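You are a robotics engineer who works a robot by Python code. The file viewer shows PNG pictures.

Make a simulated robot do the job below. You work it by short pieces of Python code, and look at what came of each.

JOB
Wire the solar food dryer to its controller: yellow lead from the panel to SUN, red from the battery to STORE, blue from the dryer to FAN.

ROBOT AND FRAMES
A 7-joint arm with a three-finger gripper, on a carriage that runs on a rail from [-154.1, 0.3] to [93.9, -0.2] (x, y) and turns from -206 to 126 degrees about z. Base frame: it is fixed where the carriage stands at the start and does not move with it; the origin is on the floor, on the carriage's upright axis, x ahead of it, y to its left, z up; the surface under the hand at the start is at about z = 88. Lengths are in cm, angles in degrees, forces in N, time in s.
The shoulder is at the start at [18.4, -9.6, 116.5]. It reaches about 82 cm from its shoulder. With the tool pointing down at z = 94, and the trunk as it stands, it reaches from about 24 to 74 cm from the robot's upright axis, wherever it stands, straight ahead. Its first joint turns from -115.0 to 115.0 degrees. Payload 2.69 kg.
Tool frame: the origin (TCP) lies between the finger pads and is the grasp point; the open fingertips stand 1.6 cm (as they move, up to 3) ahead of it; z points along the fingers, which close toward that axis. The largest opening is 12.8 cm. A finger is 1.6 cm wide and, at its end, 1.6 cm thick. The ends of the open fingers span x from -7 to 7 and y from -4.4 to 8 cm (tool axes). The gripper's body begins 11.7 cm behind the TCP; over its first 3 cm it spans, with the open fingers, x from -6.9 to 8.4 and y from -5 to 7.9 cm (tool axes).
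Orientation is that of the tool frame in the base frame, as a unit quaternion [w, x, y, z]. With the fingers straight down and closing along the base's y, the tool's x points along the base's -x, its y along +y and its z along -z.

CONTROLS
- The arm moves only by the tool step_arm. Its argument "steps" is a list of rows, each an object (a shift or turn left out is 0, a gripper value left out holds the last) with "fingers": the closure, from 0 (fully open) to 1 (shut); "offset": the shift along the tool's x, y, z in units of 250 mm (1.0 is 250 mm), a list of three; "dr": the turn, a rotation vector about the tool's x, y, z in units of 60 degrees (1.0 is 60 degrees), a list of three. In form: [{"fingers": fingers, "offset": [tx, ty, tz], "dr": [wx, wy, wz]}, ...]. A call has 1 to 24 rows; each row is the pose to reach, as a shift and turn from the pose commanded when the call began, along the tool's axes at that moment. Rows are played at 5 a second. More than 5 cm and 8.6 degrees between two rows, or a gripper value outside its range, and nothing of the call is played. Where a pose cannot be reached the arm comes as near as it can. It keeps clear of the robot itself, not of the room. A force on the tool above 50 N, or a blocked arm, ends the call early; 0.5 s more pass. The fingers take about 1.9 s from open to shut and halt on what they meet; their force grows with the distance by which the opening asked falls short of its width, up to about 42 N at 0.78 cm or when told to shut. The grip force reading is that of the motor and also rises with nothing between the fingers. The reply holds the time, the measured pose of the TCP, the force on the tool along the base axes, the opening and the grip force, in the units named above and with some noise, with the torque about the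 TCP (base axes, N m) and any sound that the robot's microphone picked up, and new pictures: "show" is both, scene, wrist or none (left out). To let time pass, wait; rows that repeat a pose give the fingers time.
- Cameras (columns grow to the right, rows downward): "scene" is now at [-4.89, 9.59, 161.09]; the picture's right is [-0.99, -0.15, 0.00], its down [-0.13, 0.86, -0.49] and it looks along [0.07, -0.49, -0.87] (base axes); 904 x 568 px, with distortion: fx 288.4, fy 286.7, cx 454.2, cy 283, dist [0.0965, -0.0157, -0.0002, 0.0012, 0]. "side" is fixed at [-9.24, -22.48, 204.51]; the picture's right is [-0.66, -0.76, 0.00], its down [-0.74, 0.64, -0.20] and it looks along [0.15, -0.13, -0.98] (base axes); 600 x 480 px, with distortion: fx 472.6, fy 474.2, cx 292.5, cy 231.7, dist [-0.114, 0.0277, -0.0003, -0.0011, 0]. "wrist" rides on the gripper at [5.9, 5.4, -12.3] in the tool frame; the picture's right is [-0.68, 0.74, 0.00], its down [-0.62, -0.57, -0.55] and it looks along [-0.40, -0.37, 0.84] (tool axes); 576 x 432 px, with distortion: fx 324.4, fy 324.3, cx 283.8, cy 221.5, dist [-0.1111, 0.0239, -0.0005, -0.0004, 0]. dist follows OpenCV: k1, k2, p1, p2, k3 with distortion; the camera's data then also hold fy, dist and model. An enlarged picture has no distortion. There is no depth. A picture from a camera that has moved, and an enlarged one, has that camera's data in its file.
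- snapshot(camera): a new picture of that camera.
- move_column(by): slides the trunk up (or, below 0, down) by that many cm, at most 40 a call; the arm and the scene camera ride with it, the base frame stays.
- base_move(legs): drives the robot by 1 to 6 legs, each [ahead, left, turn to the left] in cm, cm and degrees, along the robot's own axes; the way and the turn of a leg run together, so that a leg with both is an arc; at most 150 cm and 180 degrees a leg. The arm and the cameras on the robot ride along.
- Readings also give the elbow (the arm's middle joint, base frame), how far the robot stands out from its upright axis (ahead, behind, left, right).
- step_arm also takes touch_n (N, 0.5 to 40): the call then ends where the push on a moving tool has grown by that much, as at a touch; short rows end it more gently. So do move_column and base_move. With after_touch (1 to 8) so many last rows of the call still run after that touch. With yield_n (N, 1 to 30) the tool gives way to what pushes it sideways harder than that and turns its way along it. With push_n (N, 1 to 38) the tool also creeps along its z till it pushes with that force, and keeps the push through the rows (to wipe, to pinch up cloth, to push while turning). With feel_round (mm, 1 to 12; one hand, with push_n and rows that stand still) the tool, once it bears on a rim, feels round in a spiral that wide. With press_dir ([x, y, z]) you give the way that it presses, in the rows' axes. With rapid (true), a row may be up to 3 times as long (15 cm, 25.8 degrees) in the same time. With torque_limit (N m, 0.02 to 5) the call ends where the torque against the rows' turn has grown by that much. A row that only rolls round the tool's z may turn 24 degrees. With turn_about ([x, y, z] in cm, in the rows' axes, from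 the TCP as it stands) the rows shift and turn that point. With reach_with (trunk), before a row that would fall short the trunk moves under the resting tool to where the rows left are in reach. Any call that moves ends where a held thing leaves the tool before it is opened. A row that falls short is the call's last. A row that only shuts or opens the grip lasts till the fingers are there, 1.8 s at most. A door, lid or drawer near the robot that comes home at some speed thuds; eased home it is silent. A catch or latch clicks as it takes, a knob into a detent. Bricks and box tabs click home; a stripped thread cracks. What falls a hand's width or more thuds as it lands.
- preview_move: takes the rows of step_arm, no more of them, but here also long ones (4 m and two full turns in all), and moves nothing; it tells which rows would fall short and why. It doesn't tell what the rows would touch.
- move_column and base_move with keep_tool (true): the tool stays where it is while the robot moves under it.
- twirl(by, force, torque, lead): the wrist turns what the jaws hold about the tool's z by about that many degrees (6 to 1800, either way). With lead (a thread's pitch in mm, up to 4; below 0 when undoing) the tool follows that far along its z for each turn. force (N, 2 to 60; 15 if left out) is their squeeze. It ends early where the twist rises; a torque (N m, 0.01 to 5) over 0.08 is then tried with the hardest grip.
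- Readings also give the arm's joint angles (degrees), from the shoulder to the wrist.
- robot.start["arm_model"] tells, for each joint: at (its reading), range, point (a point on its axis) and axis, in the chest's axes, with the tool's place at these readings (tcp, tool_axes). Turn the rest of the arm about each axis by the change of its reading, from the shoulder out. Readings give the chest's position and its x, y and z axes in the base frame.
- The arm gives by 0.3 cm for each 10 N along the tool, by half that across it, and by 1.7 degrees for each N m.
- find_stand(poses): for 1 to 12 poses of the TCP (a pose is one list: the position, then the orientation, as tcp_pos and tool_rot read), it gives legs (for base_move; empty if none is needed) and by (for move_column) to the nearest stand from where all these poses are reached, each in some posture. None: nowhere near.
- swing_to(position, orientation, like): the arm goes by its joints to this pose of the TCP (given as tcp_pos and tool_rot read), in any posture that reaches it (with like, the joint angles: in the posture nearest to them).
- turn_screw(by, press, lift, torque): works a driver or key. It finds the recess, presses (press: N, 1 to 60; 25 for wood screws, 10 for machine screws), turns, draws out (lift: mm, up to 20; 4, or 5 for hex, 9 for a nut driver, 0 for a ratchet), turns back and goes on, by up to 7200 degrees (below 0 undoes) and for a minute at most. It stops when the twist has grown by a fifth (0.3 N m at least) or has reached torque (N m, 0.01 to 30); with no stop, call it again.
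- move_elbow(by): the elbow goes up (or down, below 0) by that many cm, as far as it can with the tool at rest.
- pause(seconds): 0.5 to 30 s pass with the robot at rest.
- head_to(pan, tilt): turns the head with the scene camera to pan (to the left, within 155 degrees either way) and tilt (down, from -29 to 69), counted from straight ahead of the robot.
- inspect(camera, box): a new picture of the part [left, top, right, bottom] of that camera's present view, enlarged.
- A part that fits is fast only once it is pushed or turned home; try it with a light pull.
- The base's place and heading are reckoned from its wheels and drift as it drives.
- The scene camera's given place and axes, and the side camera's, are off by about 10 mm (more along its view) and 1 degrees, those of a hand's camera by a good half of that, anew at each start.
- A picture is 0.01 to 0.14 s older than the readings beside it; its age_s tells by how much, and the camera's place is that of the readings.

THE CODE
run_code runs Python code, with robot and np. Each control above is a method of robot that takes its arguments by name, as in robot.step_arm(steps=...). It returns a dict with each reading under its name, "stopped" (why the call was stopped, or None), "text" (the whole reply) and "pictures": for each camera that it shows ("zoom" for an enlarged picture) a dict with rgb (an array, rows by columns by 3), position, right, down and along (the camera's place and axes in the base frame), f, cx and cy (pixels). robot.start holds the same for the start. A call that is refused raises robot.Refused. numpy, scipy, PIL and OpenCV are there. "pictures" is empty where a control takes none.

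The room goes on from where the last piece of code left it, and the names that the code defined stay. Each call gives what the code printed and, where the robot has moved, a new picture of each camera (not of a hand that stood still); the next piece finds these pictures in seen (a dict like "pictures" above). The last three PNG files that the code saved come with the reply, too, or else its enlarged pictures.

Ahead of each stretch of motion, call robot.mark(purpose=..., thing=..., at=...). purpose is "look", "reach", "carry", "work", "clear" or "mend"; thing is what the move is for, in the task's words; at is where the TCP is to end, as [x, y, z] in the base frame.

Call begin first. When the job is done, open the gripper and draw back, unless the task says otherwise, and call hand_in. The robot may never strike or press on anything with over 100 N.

Request:
begin()

```text
The code runs in /workdir/runs/start0.
time: 0.0
tcp_pos: [45.18, -25.63, 123.4]
tool_rot: [0.001, 0.0, 1.0, 0.0]
wrist_force: [0.1, -0.2, -0.2]
ft_torque: [-0.04, 0.01, 0.02]
gripper_width: 12.79
grasp_force: 0.1
joint angles: [37.8, -7.1, 9.1, 76.8, -38.3, 115.3, -69.0]
elbow: [25.42, -14.04, 146.27]
trunk travel left (down, up): [-80.2, 18.8]
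robot x, y, heading: [0.02, 0.12, -0.3]
stands out: [114.9, 175.1, 21.9, 31.0]
chest position: [0.0, -0.1, 118.57]
chest axes: [[1.0, 0.0, 0.0], [0.0, 1.0, 0.0], [0.0, 0.0, 1.0]]
head pan, tilt: [-81.4, 60.4]
at 0 s; pictures: scene, wrist, side
```

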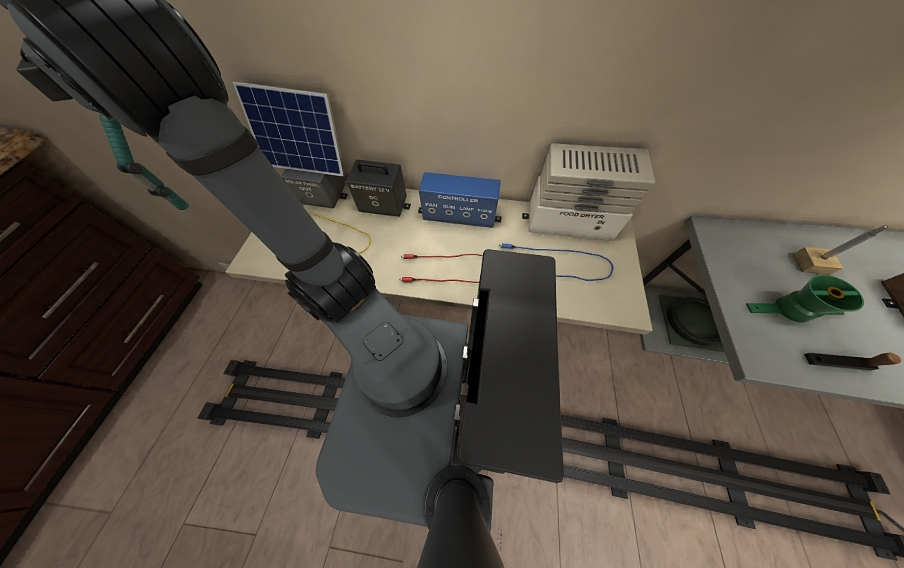

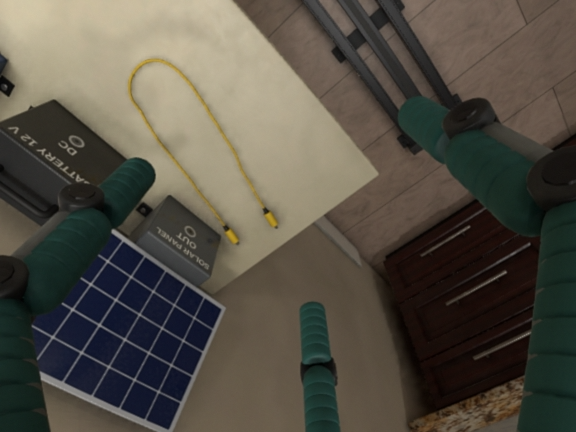

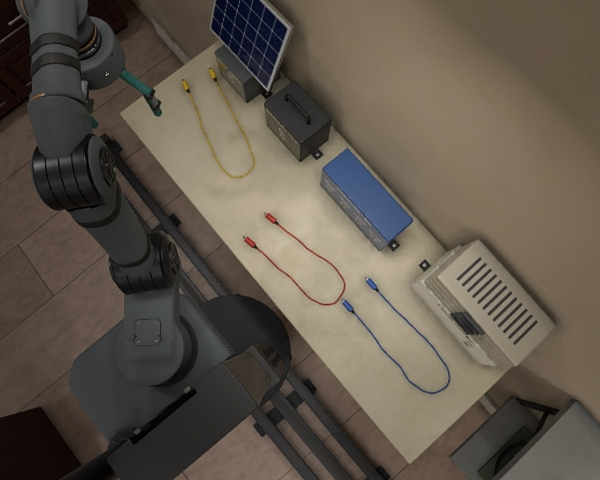

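```python
import json
print(robot.start.keys())
print(robot.start['arm_model'])
for k,v in robot.start['pictures'].items():
    print(k,{a:b for a,b in v.items() if a!='rgb'})
from PIL import Image
r=robot.inspect(camera='scene',box=[400,160,520,240]); Image.fromarray(r['pictures']['zoom']['rgb']).save('a.png'); print({a:b for a,b in r['pictures']['zoom'].items() if a!='rgb'}, r['pictures']['zoom']['rgb'].shape)
r=robot.inspect(camera='scene',box=[270,150,420,250]); Image.fromarray(r['pictures']['zoom']['rgb']).save('b.png')
r=robot.inspect(camera='scene',box=[490,180,640,290]); Image.fromarray(r['pictures']['zoom']['rgb']).save('c.png')
print(r['text'])
```

```text
dict_keys(['stopped', 'text', 'time', 'tcp_pos', 'tool_rot', 'wrist_force', 'ft_torque', 'gripper_width', 'grasp_force', 'joint angles', 'elbow', 'trunk travel left (down, up)', 'robot x, y, heading', 'stands out', 'chest position', 'chest axes', 'head pan, tilt', 'pictures', 'arm_model'])
{'at': [37.79, -7.08, 9.13, 76.8, -38.3, 115.34, -69.03], 'range': [[-112.0, 112.0], [-135.0, 135.0], [-18.0, 155.0], [2.0, 147.0], [-164.0, 164.0], [-164.0, 164.0], [-172.0, 172.0]], 'point': [[6.0, 0.0, -10.0], [18.41, -9.62, -2.0], [18.41, -9.62, 0.0], [25.31, -13.72, 27.8], [31.49, -17.39, 31.83], [45.08, -25.47, 32.95], [45.08, -25.47, 25.95]], 'axis': [[0.0, 0.0, -1.0], [0.0, 0.0, -1.0], [0.5108, 0.8597, 0.0], [0.5108, 0.8597, 0.0], [0.8575, -0.5095, 0.0709], [0.8087, 0.3099, -0.4999], [0.0003, 0.0002, -1.0]], 'slides': [False, False, False, False, False, False, False], 'tcp': [45.09, -25.47, 4.95], 'tool_axes': [[-1.0, 0.0002, -0.0003], [0.0002, 1.0, 0.0002], [0.0003, 0.0002, -1.0]]}
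scene {'position': array([ -4.89,   9.59, 161.09]), 'right': array([-0.9886, -0.1502,  0.    ]), 'down': array([-0.1306,  0.8595, -0.4942]), 'along': array([ 0.0743, -0.4886, -0.8694]), 'f': 288.4, 'cx': 454.2, 'cy': 283.0, 'fy': 286.7, 'dist': array([ 0.0965, -0.0157, -0.0002,  0.0012,  0.    ]), 'model': 'radial', 'age_s': 0.044}
wrist {'position': array([ 39.2 , -20.  , 135.72]), 'right': array([ 6.775e-01,  7.354e-01, -2.000e-04]), 'down': array([ 0.6153, -0.5667,  0.5481]), 'along': array([ 0.403 , -0.3714, -0.8364]), 'f': 324.4, 'cx': 283.8, 'cy': 221.5, 'fy': 324.3, 'dist': array([-0.1111,  0.0239, -0.0005, -0.0004,  0.    ]), 'model': 'radial', 'age_s': 0.038}
side {'position': array([ -9.24, -22.48, 204.51]), 'right': array([-0.6552, -0.7554,  0.    ]), 'down': array([-0.74  ,  0.6418, -0.2012]), 'along': array([ 0.152 , -0.1318, -0.9795]), 'f': 472.6, 'cx': 292.5, 'cy': 231.7, 'fy': 474.2, 'dist': array([-0.114 ,  0.0277, -0.0003, -0.0011,  0.    ]), 'model': 'radial', 'age_s': 0.043}
{'position': array([ -4.89,   9.59, 161.09]), 'right': array([-0.9886, -0.1502,  0.    ]), 'down': array([-0.1306,  0.8595, -0.4942]), 'along': array([ 0.0743, -0.4886, -0.8694]), 'f': 2090.7, 'cx': 410.8, 'cy': 881.9, 'age_s': 0.044} (571, 904, 3)
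5.22 times; it has an f, cx and cy of its own
at 0 s; pictures: a.png, b.png, c.png
```

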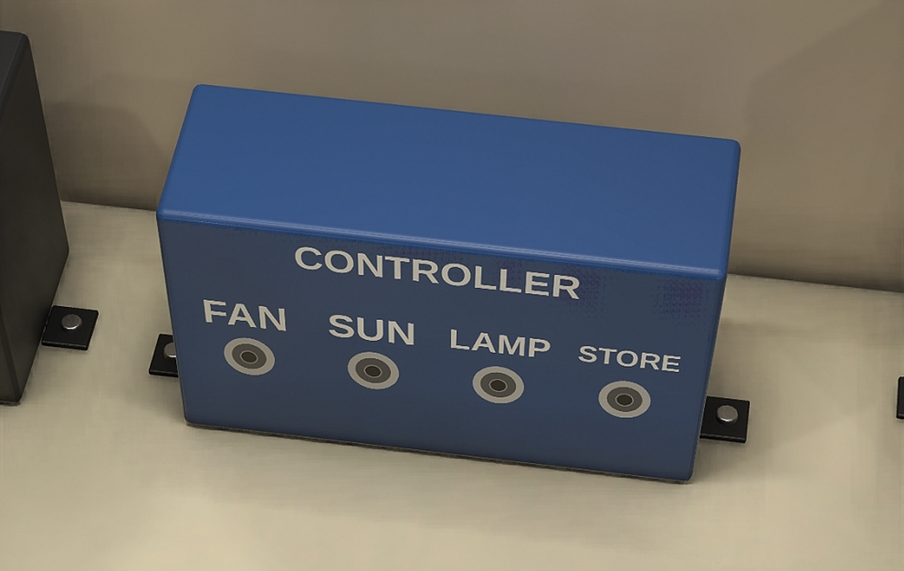

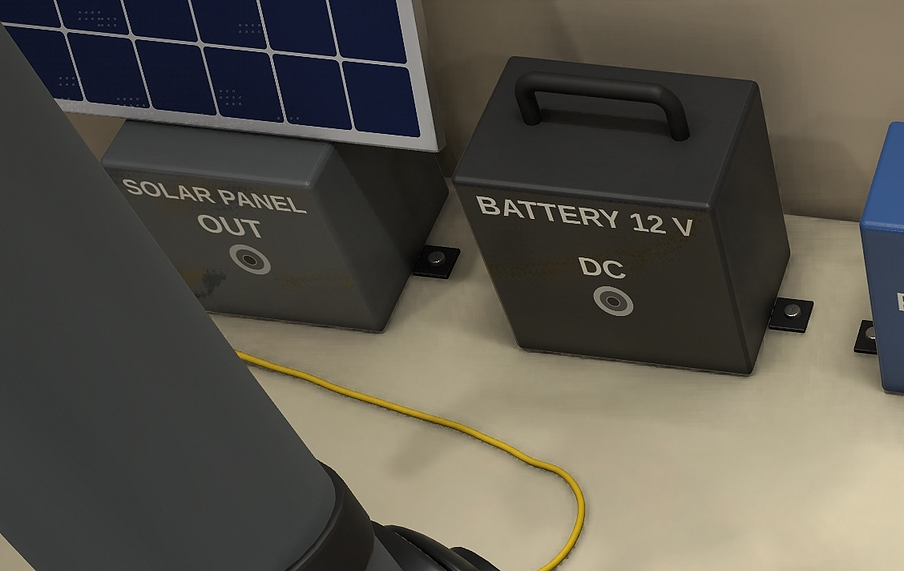

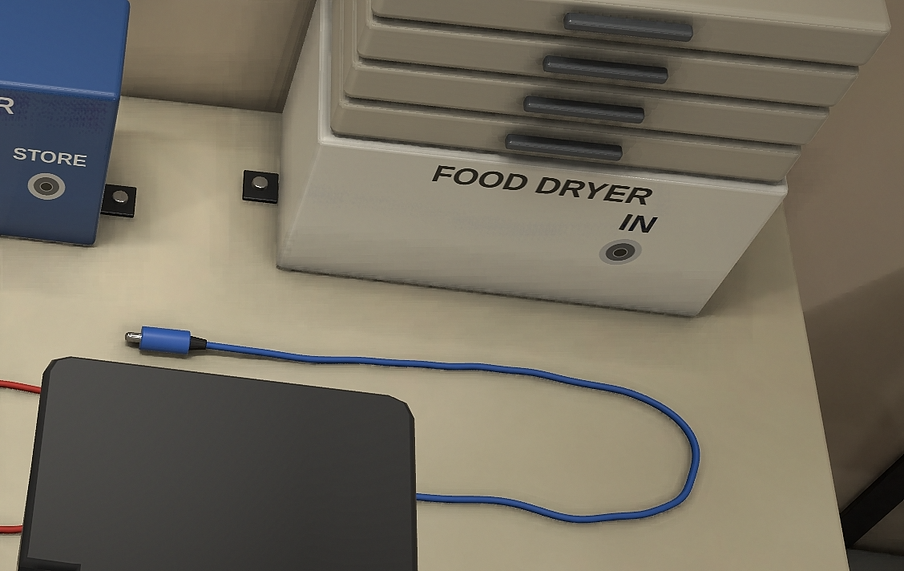

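```python
Z={}
def zoom(name,cam,box,save=None):
    r=robot.inspect(camera=cam,box=box); p=r['pictures']['zoom']; Z[name]=p
    Image.fromarray(p['rgb']).save((save or name)+'.png'); print(name,p['rgb'].shape,p['f'],p['cx'],p['cy'], r['text'].split('\n')[0])
    return p
zoom('sy','side',[160,40,260,120])
zoom('sr','side',[215,190,315,270])
zoom('wy','wrist',[170,180,290,270])
```

```text
sy (479, 600, 3) 2687.6 779.4 1115.6 5.69 times; it has an f, cx and cy of its own
sr (479, 600, 3) 2827.3 465.2 249.5 5.98 times; it has an f, cx and cy of its own
wy (435, 576, 3) 1533.4 546.5 200.5 4.73 times; it has an f, cx and cy of its own
at 0 s; pictures: sy.png, sr.png, wy.png
```

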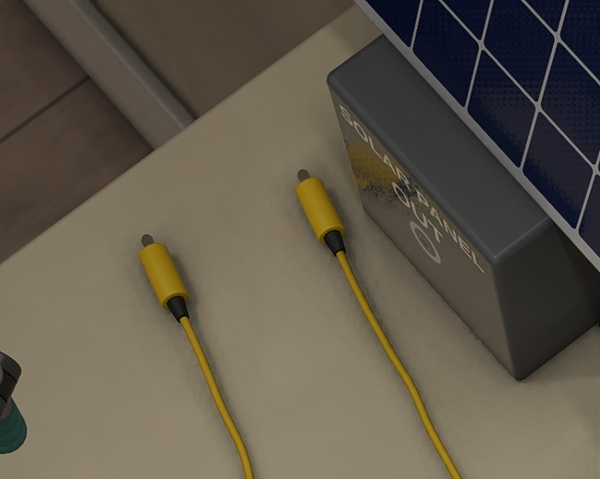

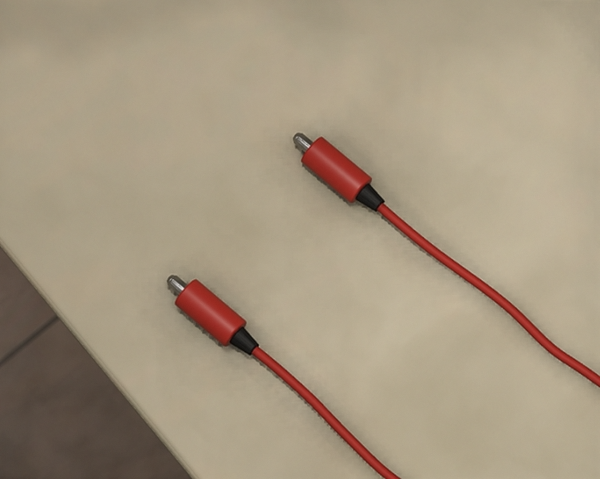

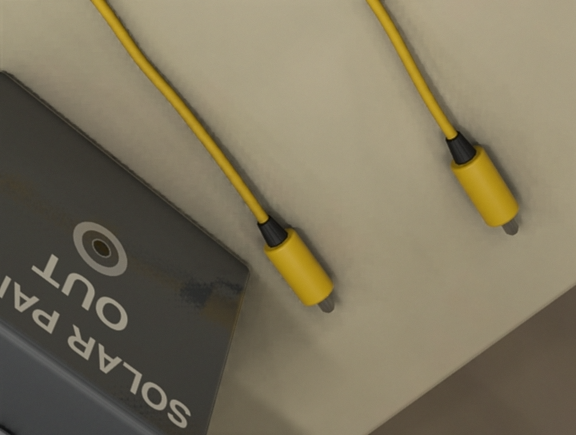

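```python
zoom('g1','scene',[0,20,240,240])
zoom('g2','side',[40,0,200,140])
zoom('g3','wrist',[0,0,576,432])
```

```text
g1 (571, 904, 3) 805.7 1191.4 677.6 2.79 times; it has an f, cx and cy of its own
g2 (479, 600, 3) 1485.2 866.1 768.1 3.14 times; it has an f, cx and cy of its own
g3 (435, 576, 3) 286.8 282.8 222.8 0.88 times; it has an f, cx and cy of its own
at 0 s; pictures: g1.png, g2.png, g3.png
```

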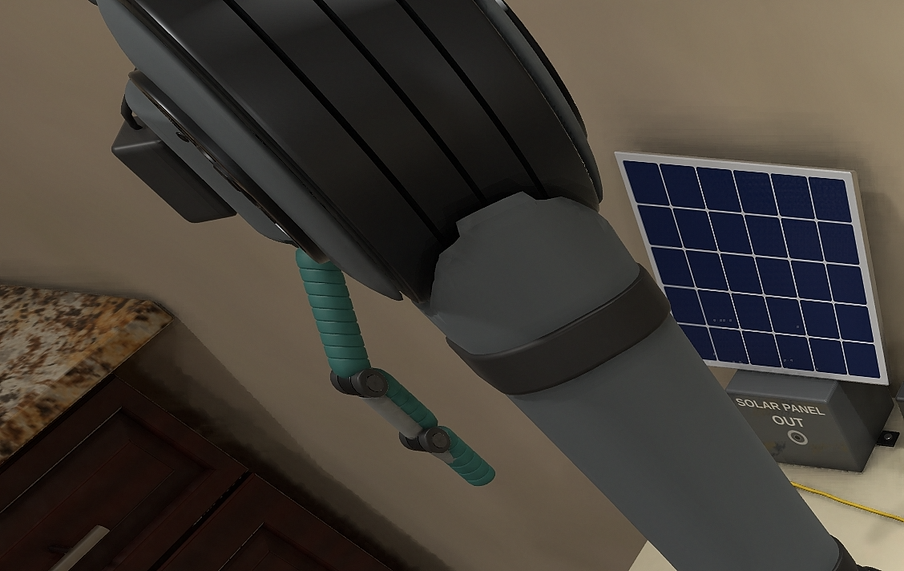

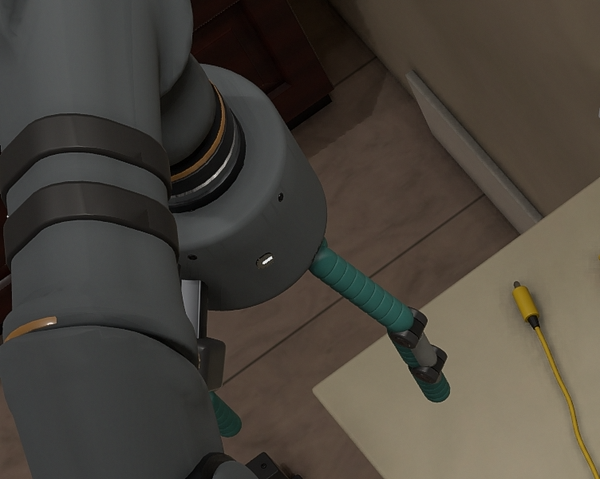

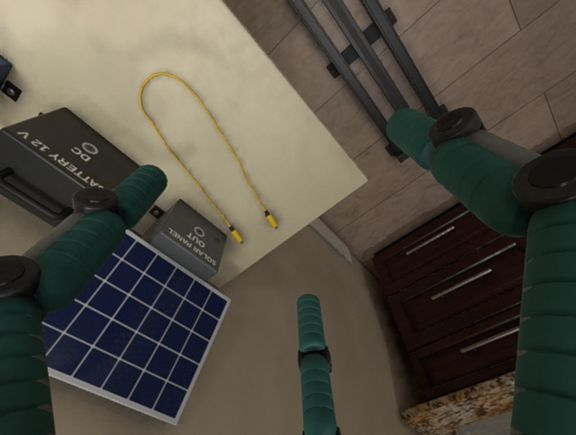

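```python
import cv2
from scipy.spatial.transform import Rotation as Rot
from scipy.optimize import least_squares
def ray(p,u,v):
    if 'dist' in p and p.get('dist') is not None:
        K=np.array([[p['f'],0,p['cx']],[0,p['fy'],p['cy']],[0,0,1.]])
        x,y=cv2.undistortPoints(np.array([[[u,v]]],float),K,np.array(p['dist'],float))[0,0]
    else:
        x,y=(u-p['cx'])/p['f'],(v-p['cy'])/p['f']
    d=x*np.array(p['right'])+y*np.array(p['down'])+np.array(p['along'])
    return np.array(p['position'],float),d/np.linalg.norm(d)
def proj(p,P):
    q=np.array(P,float)-p['position']; x,y,z=q@p['right'],q@p['down'],q@p['along']; x/=z;y/=z
    if 'dist' in p:
        k1,k2,p1,p2,k3=p['dist']; r2=x*x+y*y; s=1+k1*r2+k2*r2*r2+k3*r2**3
        x,y=x*s+2*p1*x*y+p2*(r2+2*x*x),y*s+p1*(r2+2*y*y)+2*p2*x*y
        return np.array([p['f']*x+p['cx'],p['fy']*y+p['cy']])
    return np.array([p['f']*x+p['cx'],p['f']*y+p['cy']])
def tri(rays):
    A=np.zeros((3,3));b=np.zeros(3)
    for o,d in rays:
        M=np.eye(3)-np.outer(d,d);A+=M;b+=M@o
    P=np.linalg.solve(A,b)
    return P,[np.linalg.norm(np.cross(P-o,d)) for o,d in rays]
def onplane(p,u,v,z=None,n=None,c=None):
    o,d=ray(p,u,v)
    if z is not None: return o+d*(z-o[2])/d[2]
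    return o+d*((c-np.dot(n,o))/np.dot(n,d))
np.set_printoptions(precision=2,suppress=True,linewidth=150)
zoom('sc','side',[305,140,445,280])
zoom('sb','side',[240,70,350,180])
zoom('sd','side',[325,230,565,420])
```

```text
sc (479, 600, 3) 1596.5 16.7 313.8 3.38 times; it has an f, cx and cy of its own
sb (479, 600, 3) 2020.1 288.7 699.2 4.27 times; it has an f, cx and cy of its own
sd (479, 600, 3) 1105.9 -76.1 8.6 2.34 times; it has an f, cx and cy of its own
at 0 s; pictures: sc.png, sb.png, sd.png
```

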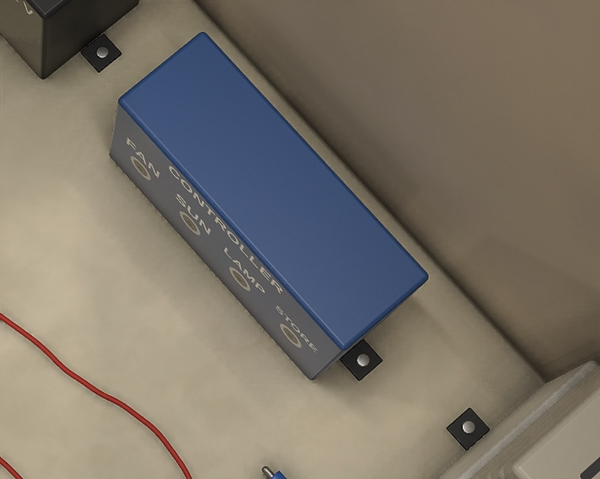

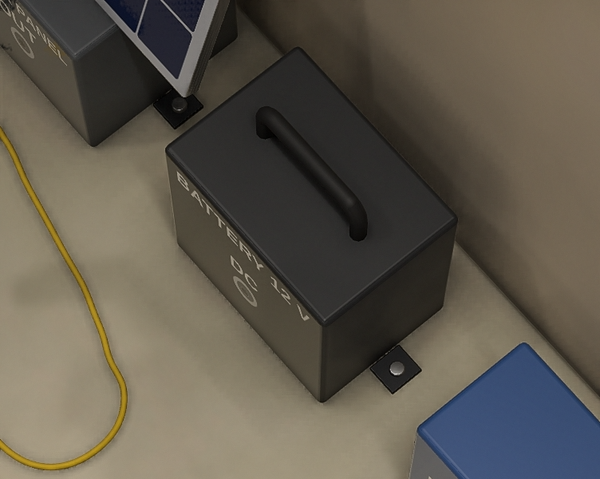

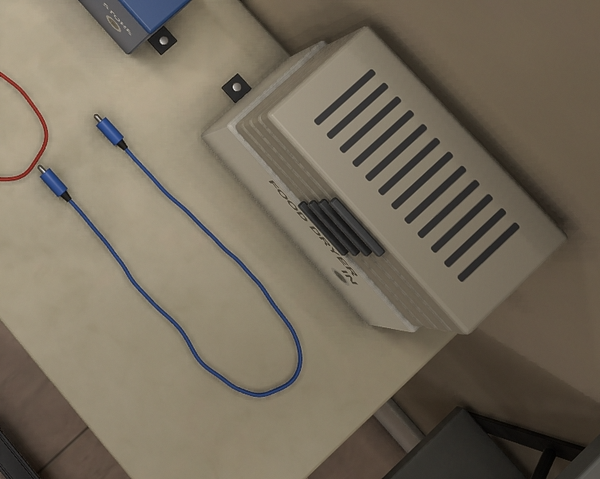

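```python
zoom('a','scene',[400,160,520,240],'tmp')
zoom('b','scene',[270,150,420,250],'tmp')
zoom('c','scene',[490,180,640,290],'tmp')
zoom('wb','wrist',[0,60,180,240])
zoom('wp','wrist',[90,170,250,330])
zoom('d','scene',[385,235,505,300])
```

```text
a (571, 904, 3) 2090.7 410.8 881.9 7.25 times; it has an f, cx and cy of its own
b (571, 904, 3) 1661.3 1061.9 755.2 5.76 times; it has an f, cx and cy of its own
c (571, 904, 3) 1506.1 -107.8 533.8 5.22 times; it has an f, cx and cy of its own
wb (435, 576, 3) 707.5 730.3 390.9 2.18 times; it has an f, cx and cy of its own
wp (435, 576, 3) 839.4 595.9 138.8 2.59 times; it has an f, cx and cy of its own
d (571, 904, 3) 2182.3 521.1 402.8 7.57 times; it has an f, cx and cy of its own
at 0 s; pictures: wb.png, wp.png, d.png
```

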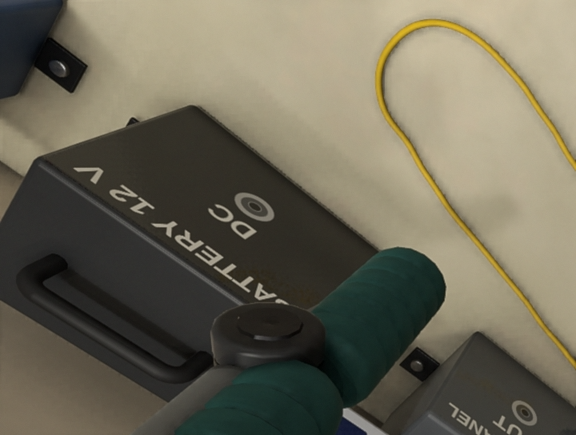

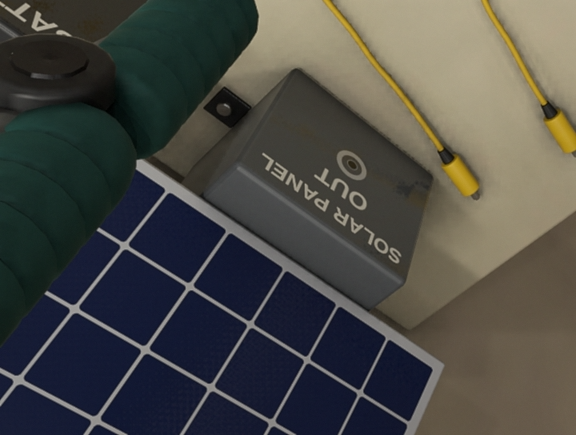

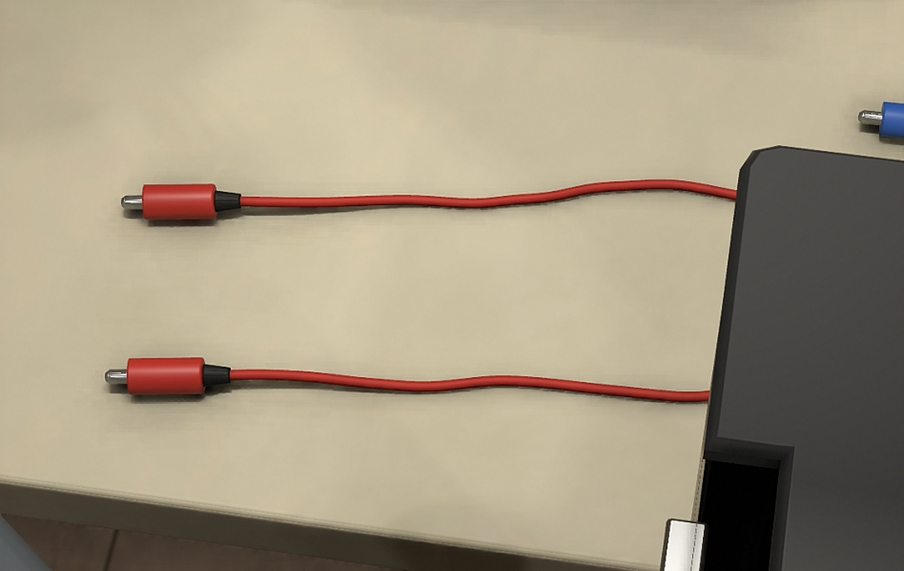

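```python
for k in ['scene','side','wrist']: Z[k+'0']=robot.start['pictures'][k]
CAM={'a':'scene','b':'scene','c':'scene','d':'scene','scene0':'scene','g1':'scene','sy':'side','sr':'side','sc':'side','sb':'side','sd':'side','side0':'side','g2':'side','wy':'wrist','wb':'wrist','wp':'wrist','wrist0':'wrist','g3':'wrist'}
OBS={
 'FAN':[('a',249.5,356.5),('sc',141,167.5)],
 'SUN':[('a',373,370.5),('sc',190.5,223)],
 'LAMP':[('a',498,385),('sc',240.5,279)],
 'STORE':[('a',624,399.5),('c',45.5,186.5),('sc',290.5,335)],
 'DC':[('b',613.5,301),('sb',245.5,290),('wb',254.5,207)],
 'OUT':[('b',250,259.5),('sy',426,243),('wy',100,248.5),('wp',351,165)],
 'IN':[('c',620,252),('sd',341,277)],
 'scr_cR':[('a',727,412),('c',120,196),('sc',363.5,360)],
 'scr_dL':[('c',260,182),('sc',469,427)],
 'scr_bR':[('a',71,321),('b',792,310.5),('sb',397.5,369),('sc',102,52)],
 'scr_pR':[('b',436,257),('sb',179.5,105),('wb',417,365),('wp',224,110)],
 'scr_cL':[('a',172,351),('wb',57,69)],
 'c_tfl':[('a',159,212),('sc',119,101)],
 'c_tfr':[('a',726,274),('sc',343,347)],
 'c_tbl':[('a',196,86),('sc',204,32)],
 'c_tbr':[('a',739,142),('sc',428,277)],
 'c_bfr':[('a',691,482),('sc',313,379)],
 'b_tfl':[('b',454,181),('sb',167,150)],
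 'b_tfr':[('b',711,205),('sb',325,323),('wb',37,160)],
 'b_bfr':[('b',751,374),('sb',323,402),('wb',194,105)],
 'p_bfr':[('b',382,331),('sy',519,379),('wp',297,69)],
 'p_tfr':[('b',313,185),('sy',494,260),('wp',237,165)],
 'p_tfl':[('sy',329,79),('wp',404,283)],
 'Y1tip':[('sy',302,170),('wy',330,311.5)],
 'Y1end':[('sy',339.5,253),('wy',264,220)],
 'Y2tip':[('sy',145,235),('wy',514,234)],
 'Y2end':[('sy',183,318.5),('wy',452,136)],
 'R1tip':[('sr',294.5,134),('d',121,202)],
 'R1end':[('sr',381,206),('d',241,201.5)],
 'R2tip':[('sr',169,277),('d',105,376.5)],
 'R2end':[('sr',255,350),('d',230.5,375)],
 'B1tip':[('sd',95,114.5),('c',125,337.5),('d',859,117),('sc',263.5,467)],
 'B1end':[('sd',127,149),('c',207,345)],
 'd_bfl':[('c',277,267),('sd',201,135)],
 'tbl':[('side0',120,114),('scene0',226,272),('wrist0',378,174)],
 'tbr':[('side0',410,464),('scene0',652,331)],
}
def corr(p,c):
    q=dict(p); R=Rot.from_rotvec(c[3:6]).as_matrix()
    q['position']=np.array(p['position'])+c[:3]
    for k in ['right','down','along']: q[k]=R@np.array(p[k])
    return q
names=list(OBS)
P0=np.array([tri([ray(Z[k],u,v) for k,u,v in OBS[n]])[0] for n in names])
cams=['scene','side','wrist']
def res(x):
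    C={c:x[6*i:6*i+6] for i,c in enumerate(cams)}; P=x[18:].reshape(-1,3); r=[]
    for n,Pn in zip(names,P):
        for k,u,v in OBS[n]:
            s=1.0 if ('tip' in n or 'end' in n or n.isupper() or 'scr' in n) else 2.0
            r+=list((proj(corr(Z[k],C[CAM[k]]),Pn)-[u,v])/s)
    for c in cams:
        s=0.6 if c=='wrist' else 1.0
        r+=list(C[c][:3]/(0.7*s))+list(C[c][3:]/np.radians(0.7*s))
    D=dict(zip(names,P))
    for grp in [['FAN','SUN','LAMP','STORE'],['scr_cR','scr_dL','scr_bR','scr_pR','scr_cL'],['c_tfl','c_tfr','c_tbl','c_tbr'],['Y1tip','Y2tip','R1tip','R2tip','B1tip','Y1end','Y2end','R1end','R2end','B1end']]:
        z=np.array([D[g][2] for g in grp]); r+=list((z-z.mean())/0.08)
    return np.array(r)
sol=least_squares(res,np.r_[np.zeros(18),P0.ravel()],loss='soft_l1')
x=sol.x; C0={c:x[6*i:6*i+6] for i,c in enumerate(cams)}
for c in cams: print(c,C0[c][:3],np.degrees(C0[c][3:]))
PT=dict(zip(names,x[18:].reshape(-1,3)))
for n,p0 in zip(names,P0): print(n,PT[n],p0,[np.round(np.linalg.norm(proj(corr(Z[k],C0[CAM[k]]),PT[n])-[u,v]),1) for k,u,v in OBS[n]])
```

```text
scene [ 0.17  1.07 -0.49] [ 0.23 -0.1  -0.09]
side [ 0.2  -0.12  0.11] [-0.16 -0.51  0.55]
wrist [-0.13 -0.18  0.11] [-0.14 -0.18  0.03]
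FAN [ 11.87 -51.74  93.01] [ 10.37 -50.48  96.48] [np.float64(0.1), np.float64(0.2)]
SUN [  6.44 -51.71  93.02] [  5.13 -50.4   96.55] [np.float64(0.3), np.float64(0.5)]
LAMP [  1.01 -51.68  93.03] [ -0.09 -50.34  96.59] [np.float64(0.3), np.float64(0.6)]
STORE [ -4.39 -51.64  93.03] [ -5.04 -50.3   96.63] [np.float64(0.2), np.float64(0.2), np.float64(0.1)]
DC [ 29.91 -51.85  92.96] [ 29.24 -52.02  93.2 ] [np.float64(0.2), np.float64(0.7), np.float64(0.6)]
OUT [ 51.01 -51.92  92.98] [ 50.52 -52.08  92.93] [np.float64(0.5), np.float64(0.6), np.float64(0.3), np.float64(0.4)]
IN [-37.5  -51.45  93.11] [-37.16 -50.05  96.78] [np.float64(0.1), np.float64(0.2)]
scr_cR [ -9.06 -55.64  88.59] [ -9.55 -54.1   92.46] [np.float64(0.6), np.float64(0.3), np.float64(0.5)]
scr_dL [-17.72 -58.09  88.58] [-18.14 -56.46  92.42] [np.float64(0.1), np.float64(0.1)]
scr_bR [ 21.58 -56.75  88.58] [ 19.66 -55.32  92.21] [np.float64(0.5), np.float64(0.6), np.float64(0.7), np.float64(0.6)]
scr_pR [ 43.72 -57.85  88.53] [ 43.29 -58.19  88.18] [np.float64(0.1), np.float64(0.9), np.float64(1.2), np.float64(0.7)]
scr_cL [ 16.55 -55.66  88.59] [ 16.41 -55.95  89.15] [np.float64(0.6), np.float64(0.9)]
c_tfl [ 15.05 -51.84 100.56] [ 13.44 -50.53 103.76] [np.float64(0.7), np.float64(1.0)]
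c_tfr [ -7.71 -51.79 100.55] [ -8.38 -50.46 103.78] [np.float64(1.3), np.float64(2.4)]
c_tbl [ 15.06 -59.47 100.52] [ 13.51 -58.18 103.37] [np.float64(1.1), np.float64(1.8)]
c_tbr [ -7.73 -59.35 100.54] [ -8.48 -57.82 103.69] [np.float64(0.1), np.float64(0.1)]
c_bfr [ -7.78 -51.98  87.89] [ -8.54 -50.59  91.75] [np.float64(0.7), np.float64(1.1)]
b_tfl [ 36.66 -52.   100.33] [ 34.33 -50.9  103.26] [np.float64(0.1), np.float64(0.1)]
b_tfr [ 23.04 -52.04 100.38] [ 22.39 -52.24 100.58] [np.float64(2.3), np.float64(0.7), np.float64(1.0)]
b_bfr [ 23.   -52.03  88.02] [ 22.32 -52.18  88.3 ] [np.float64(0.3), np.float64(0.7), np.float64(0.9)]
p_bfr [ 45.26 -52.14  88.01] [ 44.4  -52.15  88.54] [np.float64(0.7), np.float64(0.8), np.float64(0.3)]
p_tfr [ 45.2  -52.14  98.83] [ 44.43 -52.27  99.11] [np.float64(4.0), np.float64(2.0), np.float64(0.2)]
p_tfl [ 56.85 -52.14  98.75] [ 56.96 -52.91  96.8 ] [np.float64(0.8), np.float64(1.3)]
Y1tip [ 60.12 -50.94  88.68] [ 60.57 -51.94  85.79] [np.float64(0.2), np.float64(0.1)]
Y1end [ 55.53 -49.6   88.68] [ 55.9  -50.6   85.68] [np.float64(0.2), np.float64(0.2)]
Y2tip [ 62.27 -43.17  88.7 ] [ 63.16 -44.11  85.23] [np.float64(0.3), np.float64(0.3)]
Y2end [ 57.66 -41.88  88.7 ] [ 58.51 -42.85  84.93] [np.float64(0.2), np.float64(0.2)]
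R1tip [ 18.64 -36.12  88.69] [ 16.84 -35.36  92.55] [np.float64(0.4), np.float64(0.4)]
R1end [ 13.89 -36.88  88.67] [ 12.3  -36.09  92.51] [np.float64(0.3), np.float64(0.3)]
R2tip [ 17.31 -28.18  88.69] [ 15.56 -27.69  92.7 ] [np.float64(0.1), np.float64(0.1)]
R2end [ 12.59 -28.95  88.69] [ 11.03 -28.41  92.73] [np.float64(0.2), np.float64(0.2)]
B1tip [-10.18 -44.65  88.68] [-10.82 -43.53  92.51] [np.float64(0.4), np.float64(0.8), np.float64(0.4), np.float64(0.3)]
B1end [-14.99 -44.77  88.68] [-15.46 -43.64  92.52] [np.float64(0.3), np.float64(0.2)]
d_bfl [-19.03 -51.82  88.04] [-19.36 -50.41  91.93] [np.float64(0.3), np.float64(0.6)]
tbl [ 66.06 -23.98  87.67] [ 63.38 -23.86  90.62] [np.float64(0.6), np.float64(0.1), np.float64(0.4)]
tbr [-50.34 -23.4   87.7 ] [-49.38 -22.97  91.73] [np.float64(0.2), np.float64(0.1)]
at 0 s; pictures: none, as the robot has not moved
```

```python
def q2R(q): return Rot.from_quat([q[1],q[2],q[3],q[0]]).as_matrix()
def R2q(R):
    q=Rot.from_matrix(R).as_quat(); return [q[3],q[0],q[1],q[2]]
ZC={k:corr(Z[k],C0[CAM[k]]) for k in CAM}
s0=ZC['side0']
def plen(pts,p=s0):
    P=np.array([onplane(p,u,v,z=88.2) for u,v in pts]); return P,np.linalg.norm(np.diff(P,axis=0),axis=1).sum()
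for nm,pts in dict(y=[(189,95),(195,110),(200,120),(203,130),(212,150),(220,167),(228,175),(236,178),(246,175),(253,166),(254,158),(247,140),(236,120),(229,104),(216,83)],
  r=[(257,249),(270,261),(282,271),(291,278),(302,291),(312,300),(323,304),(334,303),(342,295),(345,285),(342,272),(331,263),(318,256),(303,243),(290,232),(278,224)],
  b=[(354,313),(370,332),(382,348),(397,364),(407,380),(420,390),(433,393),(445,388),(450,378),(447,364),(438,352),(424,335),(409,322),(393,308),(378,291)]).items():
    P,L=plen(pts); print(nm,L); print(P[:,:2].T)
# plug dims
for k,pp in dict(R1=[(121,202),(143,202),(216,201.5),(241,201.5),(180,184),(180,219.5),(132,194.5),(132,210)]).items():
    P=np.array([onplane(ZC['d'],u,v,z=88.68) for u,v in pp]); print(P, np.linalg.norm(np.diff(P[:4],axis=0),axis=1))
    dist=np.linalg.norm(P[1]-ZC['d']['position']); dep=(P[1]-ZC['d']['position'])@ZC['d']['along']
    print('dia',35.5*dep/ZC['d']['f'],15.5*dep/ZC['d']['f'])
print('B2',onplane(ZC['sd'],39,166,z=88.68),onplane(ZC['sd'],71,201,z=88.68))
# solar panel corners, dryer
for nm,ob in dict(pan_br=[('b',445,151),('sb',189,98)],pan_tl=[('g1',615,152),('wrist0',172,430)],pan_tr=[('g1',857,171),('side0',294,27)],pan_bl=[('wp',444,365),('side0',209,28)],
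   dry_tfl=[('scene0',551,174),('sd',268,112)],dry_tfr=[('scene0',655,183),('sd',467,332)],dry_h=[('c',568,20),('sd',333,201)],dry_h2=[('c',690,32),('sd',382,253)],dry_base=[('c',320,140),('sd',226,126)]).items():
    print(nm,tri([ray(ZC[k],u,v) for k,u,v in ob]))
# fingers in tool frame
R0=q2R(robot.start['tool_rot']); T0=np.array(robot.start['tcp_pos'])
w=robot.start['pictures']['wrist']
WC=dict(position=R0.T@(w['position']-T0),right=R0.T@w['right'],down=R0.T@w['down'],along=R0.T@w['along']); print(WC)
g=dict(Z['g3']); g.update(WC)
print('tip',onplane(g,407,127,n=[1,0,0],c=0),'j3',onplane(g,455,121,n=[1,0,0],c=1.0),'j2',onplane(g,553,172,n=[1,0,0],c=1.1))
n2=np.array([0.5,0.866,0])
for a in [(152,181,0),(94,199,1.0),(8,275,1.1)]:
    P=onplane(g,a[0],a[1],n=n2,c=a[2]); print(P, P@[0.866,-0.5,0])
zoom('f1','wrist',[380,80,500,170]); zoom('f2','wrist',[70,140,190,230]); zoom('f3','wrist',[260,290,380,380])
```

```text
y 60.67623720366496
[[ 57.51  52.84  49.61  46.78  40.71  35.61  32.53  30.54  29.48  30.2   31.74  36.86  43.25  48.17  55.5 ]
 [-41.59 -40.11 -39.35 -38.19 -36.52 -35.19 -35.42 -36.49 -38.97 -41.91 -43.51 -45.3  -46.68 -48.18 -49.42]]
r 53.02551796078522
[[ 12.64   8.22   4.37   1.6   -2.59  -5.85  -8.33  -9.91  -9.72  -8.36  -5.47  -2.01   1.42   6.34  10.59  14.13]
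 [-28.82 -29.36 -30.03 -30.6  -30.59 -31.03 -32.44 -34.64 -37.43 -39.61 -41.18 -40.59 -39.28 -38.57 -37.91 -36.93]]
b 61.08248716604684
[[-14.92 -20.88 -25.64 -30.85 -35.24 -39.07 -41.69 -42.79 -41.89 -38.97 -35.41 -30.14 -25.4  -20.3  -14.79]
 [-36.76 -36.68 -36.35 -36.56 -35.86 -36.65 -38.55 -41.55 -44.07 -45.78 -46.06 -46.22 -45.55 -44.85 -44.83]]
[[ 18.63 -36.13  88.68]
 [ 17.76 -36.26  88.68]
 [ 14.88 -36.71  88.68]
 [ 13.9  -36.86  88.68]
 [ 16.5  -37.33  88.68]
 [ 16.11 -35.65  88.68]
 [ 18.28 -36.55  88.68]
 [ 18.1  -35.82  88.68]] [0.88 2.91 1.  ]
dia 1.4170691859072422 0.6187203487764015
B2 [-10.35 -36.64  88.68] [-15.18 -36.77  88.68]
pan_br (array([ 38.77, -55.36,  99.15]), [np.float64(0.06467874124986896), np.float64(0.06467874124986163)])
pan_tl (array([ 63.47, -63.48, 116.93]), [np.float64(0.36586583544253554), np.float64(0.365865835442511)])
pan_tr (array([ 38.87, -63.49, 117.47]), [np.float64(0.09785168353969054), np.float64(0.09785168353970367)])
pan_bl (array([ 62.98, -55.21,  99.41]), [np.float64(0.06981028405602309), np.float64(0.06981028405602852)])
dry_tfl (array([-19.45, -52.05, 109.95]), [np.float64(0.05352753900383188), np.float64(0.05352753900383867)])
dry_tfr (array([-43.3 , -51.95, 109.52]), [np.float64(0.09912327742555022), np.float64(0.09912327742555799)])
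dry_h (array([-28.53, -51.27, 108.99]), [np.float64(0.019601542835556075), np.float64(0.01960154283555857)])
dry_h2 (array([-34.32, -51.37, 108.92]), [np.float64(0.00015882813854502787), np.float64(0.00015882813853980156)])
dry_base (array([-18.93, -51.41,  99.29]), [np.float64(0.002683141345765894), np.float64(0.002683141345771225)])
{'position': array([  5.96,   5.63, -12.33]), 'right': array([-0.68,  0.74,  0.  ]), 'down': array([-0.62, -0.57, -0.55]), 'along': array([-0.4 , -0.37,  0.84])}
tip [0.   7.29 0.1 ] j3 [ 1.    7.91 -3.65] j2 [ 1.1   7.83 -7.45]
[ 5.92 -3.42  0.95] 6.834623571723029
[ 6.96 -2.86 -3.07] 7.4617332635117055
[ 6.92 -2.72 -7.12] 7.350865807943482
f1 (435, 576, 3) 1386.3 -416.3 653.3 4.27 times; it has an f, cx and cy of its own
f2 (435, 576, 3) 1424.6 991.3 386.6 4.39 times; it has an f, cx and cy of its own
f3 (435, 576, 3) 1475.0 116.4 -313.5 4.55 times; it has an f, cx and cy of its own
at 0 s; pictures: f1.png, f2.png, f3.png
```

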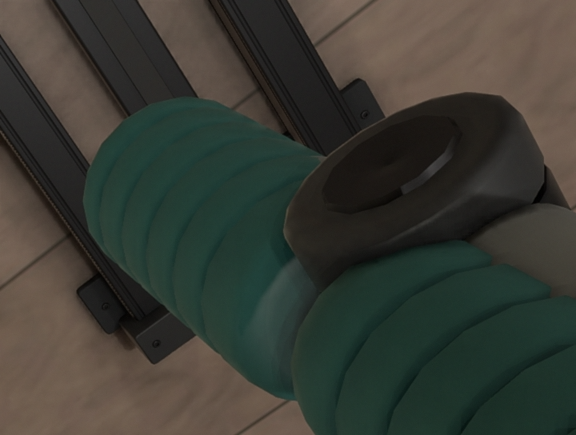

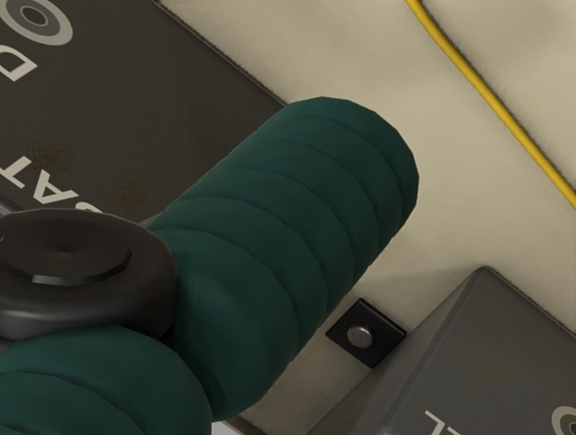

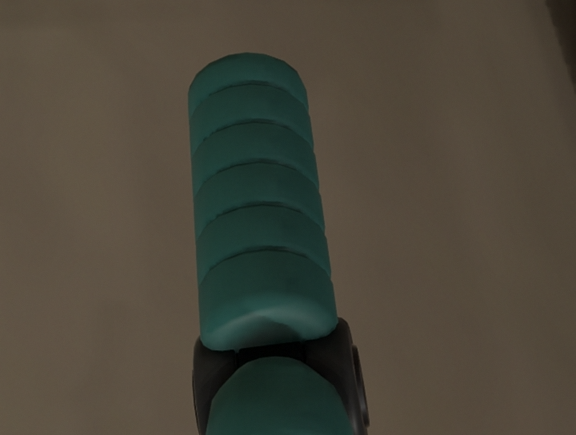

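```python
AM=robot.start['arm_model']
def fk(q,chest=np.array([0,0,118.5])):
    R=np.eye(3);t=np.zeros(3);pts=[]
    for i in range(7):
        p=np.array(AM['point'][i]);a=np.array(AM['axis'][i]);a=a/np.linalg.norm(a)
        pts.append(R@p+t+chest)
        Ri=Rot.from_rotvec(a*np.radians(q[i]-AM['at'][i])).as_matrix()
        t=t+R@(p-Ri@p);R=R@Ri
    return R@np.array(AM['tcp'])+t+chest,R@np.array(AM['tool_axes']).T,np.array(pts)
UP=np.array([0,0,1.])
def RT(psi,th,roll=0):
    psi,th=np.radians([psi,th]);e=np.array([np.cos(psi),np.sin(psi),0])
    z=np.cos(th)*e-np.sin(th)*UP;y=np.sin(th)*e+np.cos(th)*UP
    return Rot.from_rotvec(e*np.radians(roll)).as_matrix()@np.c_[np.cross(y,z),y,z]
def orth(R):
    u,s,v=np.linalg.svd(R);return u@v
Rs=orth(np.array(AM['tool_axes']).T)
Rct=orth(Rs.T@np.c_[w['right'],w['down'],w['along']]); pct=np.array([5.9,5.43,-12.28])
def toolpose(p):
    R=orth(np.c_[p['right'],p['down'],p['along']])@Rct.T
    return np.array(p['position'])-R@pct,R
CMD=list(toolpose(w)); print(CMD)
def rows_for(poses,base=None):
    T,R=base or CMD; out=[]
    for P,Q,f in poses:
        d=dict(offset=[float(a) for a in R.T@(P-T)/25],dr=[float(a) for a in np.degrees(Rot.from_matrix(R.T@Q).as_rotvec())/60])
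        if f is not None: d['fingers']=float(f)
        out.append(d)
    return out
from scipy.interpolate import CubicSpline,PchipInterpolator
from scipy.spatial.transform import Slerp,RotationSpline
def path(way,f0=None,f1=None,vmax=4.0,wmax=7.5,nmin=3,base=None,fspan=(0,1)):
    T,R=base or CMD
    Ps=np.array([T]+[a[0] for a in way]);Qs=Rot.from_matrix([R]+[a[1] for a in way])
    seg=[max(np.linalg.norm(Ps[i+1]-Ps[i])/vmax,np.degrees((Qs[i].inv()*Qs[i+1]).magnitude())/wmax,1e-3) for i in range(len(way))]
    s=np.r_[0,np.cumsum(seg)]
    fp=PchipInterpolator(s,Ps) if len(way)>1 else (lambda t:Ps[0]+np.outer(t/s[-1],Ps[1]-Ps[0]))
    fr=Slerp(s,Qs)
    tt=np.linspace(0,s[-1],400);PP=fp(tt);QQ=fr(tt)
    c=np.r_[0,np.cumsum(np.maximum(np.linalg.norm(np.diff(PP,axis=0),axis=1)/vmax,np.degrees((QQ[:-1].inv()*QQ[1:]).magnitude())/wmax))]
    n=max(nmin,int(np.ceil(c[-1]))+2)
    wgt=np.ones(n)
    if n>=5: wgt[0]=wgt[-1]=0.35;wgt[1]=wgt[-2]=0.75
    else: wgt[0]=wgt[-1]=0.6
    u=np.cumsum(wgt)/wgt.sum(); t=np.clip(np.interp(u*c[-1],c,tt),0,s[-1])
    out=[]
    for i,(P,Q) in enumerate(zip(fp(t),fr(t).as_matrix())):
        a=np.clip(((i+1)/n-fspan[0])/(fspan[1]-fspan[0]),0,1)
        out.append((P,Q,None if f1 is None else (f1 if f0 is None else f0+(f1-f0)*a)))
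    return out
LAST=None
def brief(r):
    print({k:r[k] for k in ['stopped','time','tcp_pos','wrist_force','ft_torque','gripper_width','grasp_force','joint angles','elbow'] if k in r})
def go(poses,show='wrist',full=False,**kw):
    global CMD,LAST
    r=robot.step_arm(steps=rows_for(poses),show=show,**kw); LAST=r
    if r['stopped'] is None and not any(k in kw for k in ['push_n','yield_n']): CMD=[np.array(poses[-1][0]),poses[-1][1]]
    elif 'wrist' in r['pictures']: CMD=list(toolpose(r['pictures']['wrist']))
    if full or r['stopped']: print(r['text'])
    else: brief(r)
    if 'wrist' in r['pictures']:
        T,R=toolpose(r['pictures']['wrist']); print('T',T,'err',T-poses[-1][0],np.degrees(Rot.from_matrix(R@poses[-1][1].T).as_rotvec()))
    return r
TH=35
PIN=np.array([0,-0.87,2.0])
e=PT['Y2tip']-PT['Y2end'];e[2]=0;e/=np.linalg.norm(e);psi=np.degrees(np.arctan2(e[1],e[0]))
Rg=RT(psi,TH);Pp=PT['Y2tip']-3.1*e;Tg=Pp-Rg@PIN;Tpre=Tg+4*UP-3*e
print(psi,Pp,Tg,Tpre)
pl=path([(Tpre,Rg)],0,0.72,fspan=(0,0.8));print(len(pl))
print(robot.preview_move(steps=rows_for(pl))['text'])
print(robot.find_stand(poses=[list(Tg)+R2q(Rg),[6.4,-47,95]+R2q(RT(-90,TH)),[51,-47,95]+R2q(RT(-90,TH))])['text'])
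```

```text
[array([ 45.1 , -25.43, 123.44]), array([[-1.,  0.,  0.],
       [ 0.,  1.,  0.],
       [-0.,  0., -1.]])]
-15.599187968167985 [ 59.29 -42.34  88.7 ] [ 58.19 -42.03  90.56] [ 55.3  -41.22  94.56]
18
every row is in reach
legs: []
by: 0.0
at 0 s; pictures: scene, wrist, side
```

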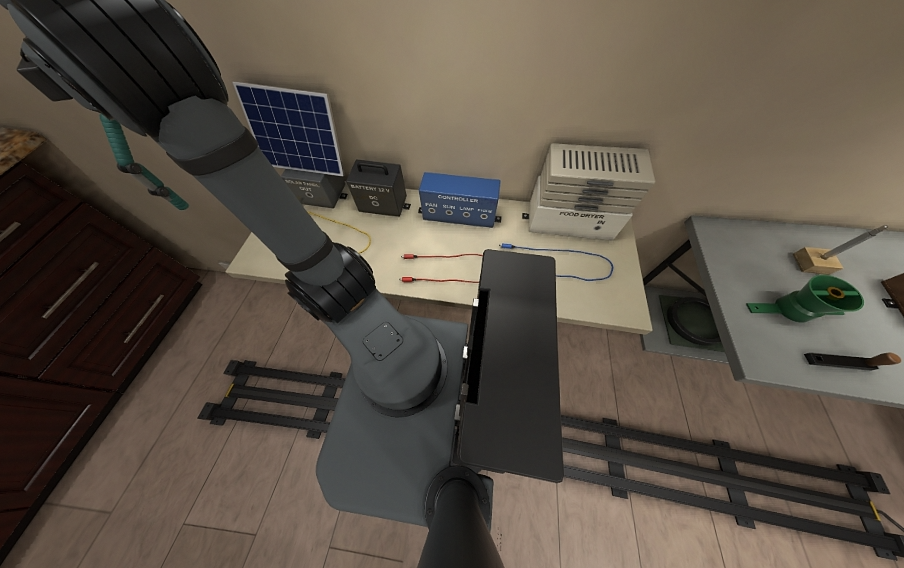

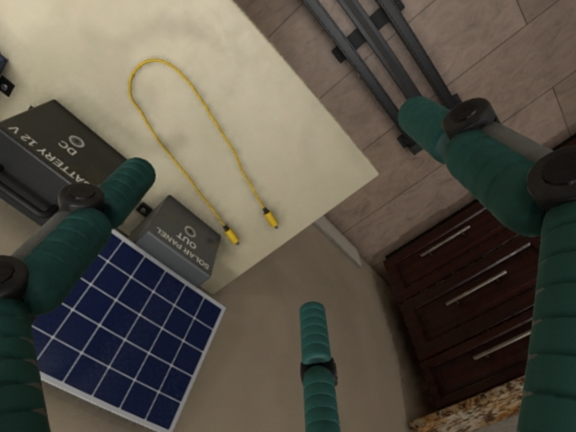

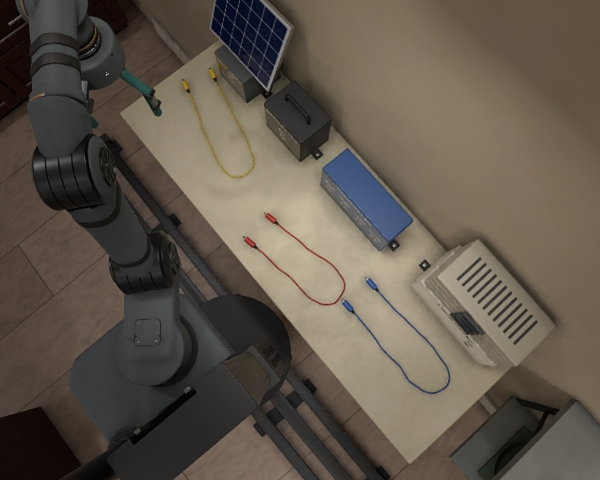

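```python
LO=np.array([a[0] for a in AM['range']]);HI=np.array([a[1] for a in AM['range']])
def ik(q0,T,R,chest):
    q0=np.array(q0,float)
    def f(q):
        p,Q,_=fk(q,chest);return np.r_[(p-T)*10,np.degrees(Rot.from_matrix(Q@R.T).as_rotvec())*5,(q-q0)*0.05]
    s=least_squares(f,np.clip(q0,LO+1e-3,HI-1e-3),bounds=(LO,HI));return s.x,np.linalg.norm(s.fun[:6])
def sim(poses,q,chest,every=3):
    for i,(P,Q,f) in enumerate(poses):
        q,er=ik(q,P,Q,chest)
        if i%every==0 or i==len(poses)-1:
            pts=fk(q,chest)[2];print(i,np.round(q),'err %.1f'%er,'sh',np.round(pts[2]),'el',np.round(pts[3]),'wr',np.round(pts[5]))
    return q
q=sim(pl,robot.start['joint angles'],np.array([0,0,118.5]))
```

```text
0 [ 38.  -6.   9.  78. -35. 112. -66.] err 0.0 sh [ 18. -10. 118.] el [ 25. -14. 146.] wr [ 45. -26. 151.]
3 [ 40.   1.  10.  91. -15.  90. -52.] err 0.0 sh [ 18. -10. 118.] el [ 24. -16. 146.] wr [ 42. -31. 145.]
6 [ 41.   9.  13. 104.   8.  67. -45.] err 0.0 sh [ 18. -10. 118.] el [ 24. -18. 146.] wr [ 38. -35. 138.]
9 [ 40.  16.  19. 116.  37.  49. -51.] err 0.0 sh [ 18. -10. 118.] el [ 25. -21. 144.] wr [ 35. -37. 130.]
12 [ 34.  29.  31. 122.  75.  44. -75.] err 0.0 sh [ 19.  -9. 118.] el [ 27. -25. 141.] wr [ 33. -37. 122.]
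15 [ 25.  41.  47. 121. 102.  54. -94.] err 0.0 sh [ 20.  -7. 118.] el [ 30. -28. 136.] wr [ 33. -36. 114.]
17 [ 23.  43.  52. 119. 109.  59. -98.] err 0.0 sh [ 20.  -6. 118.] el [ 30. -29. 133.] wr [ 33. -35. 111.]
at 0 s; pictures: none, as the robot has not moved
```

```python
robot.mark(purpose='reach',thing='yellow lead, outer plug',at=[float(a) for a in Tg])
pl=path([(Tpre,Rg)],0,0.76,fspan=(0,0.7))
r=go(pl,full=True)
W1=r['pictures']['wrist']
```

```text
time: 4.2
tcp_pos: [55.31, -41.15, 94.68]
tool_rot: [0.367, 0.705, 0.538, 0.28]
wrist_force: [0.5, 0.1, 0.7]
ft_torque: [0.02, -0.02, 0.0]
gripper_width: 3.08
grasp_force: 0.0
joint angles: [27.1, 37.6, 52.2, 121.5, 110.9, 59.8, -99.9]
elbow: [30.42, -29.73, 133.66]
joints allow a turn about the tool's z of: [270.0, -170.0]
trunk travel left (down, up): [-80.2, 18.8]
robot x, y, heading: [0.02, 0.12, -0.3]
stands out: [114.9, 175.1, 21.8, 45.4]
chest position: [0.0, -0.09, 118.57]
chest axes: [[1.0, 0.0, 0.0], [0.0, 1.0, -0.0001], [0.0, 0.0001, 1.0]]
head pan, tilt: [-81.4, 60.4]
T [ 55.06 -41.19  94.56] err [-0.24  0.03  0.01] [-0.11 -0.02  0.2 ]
at 4 s; pictures: scene, wrist, side
```

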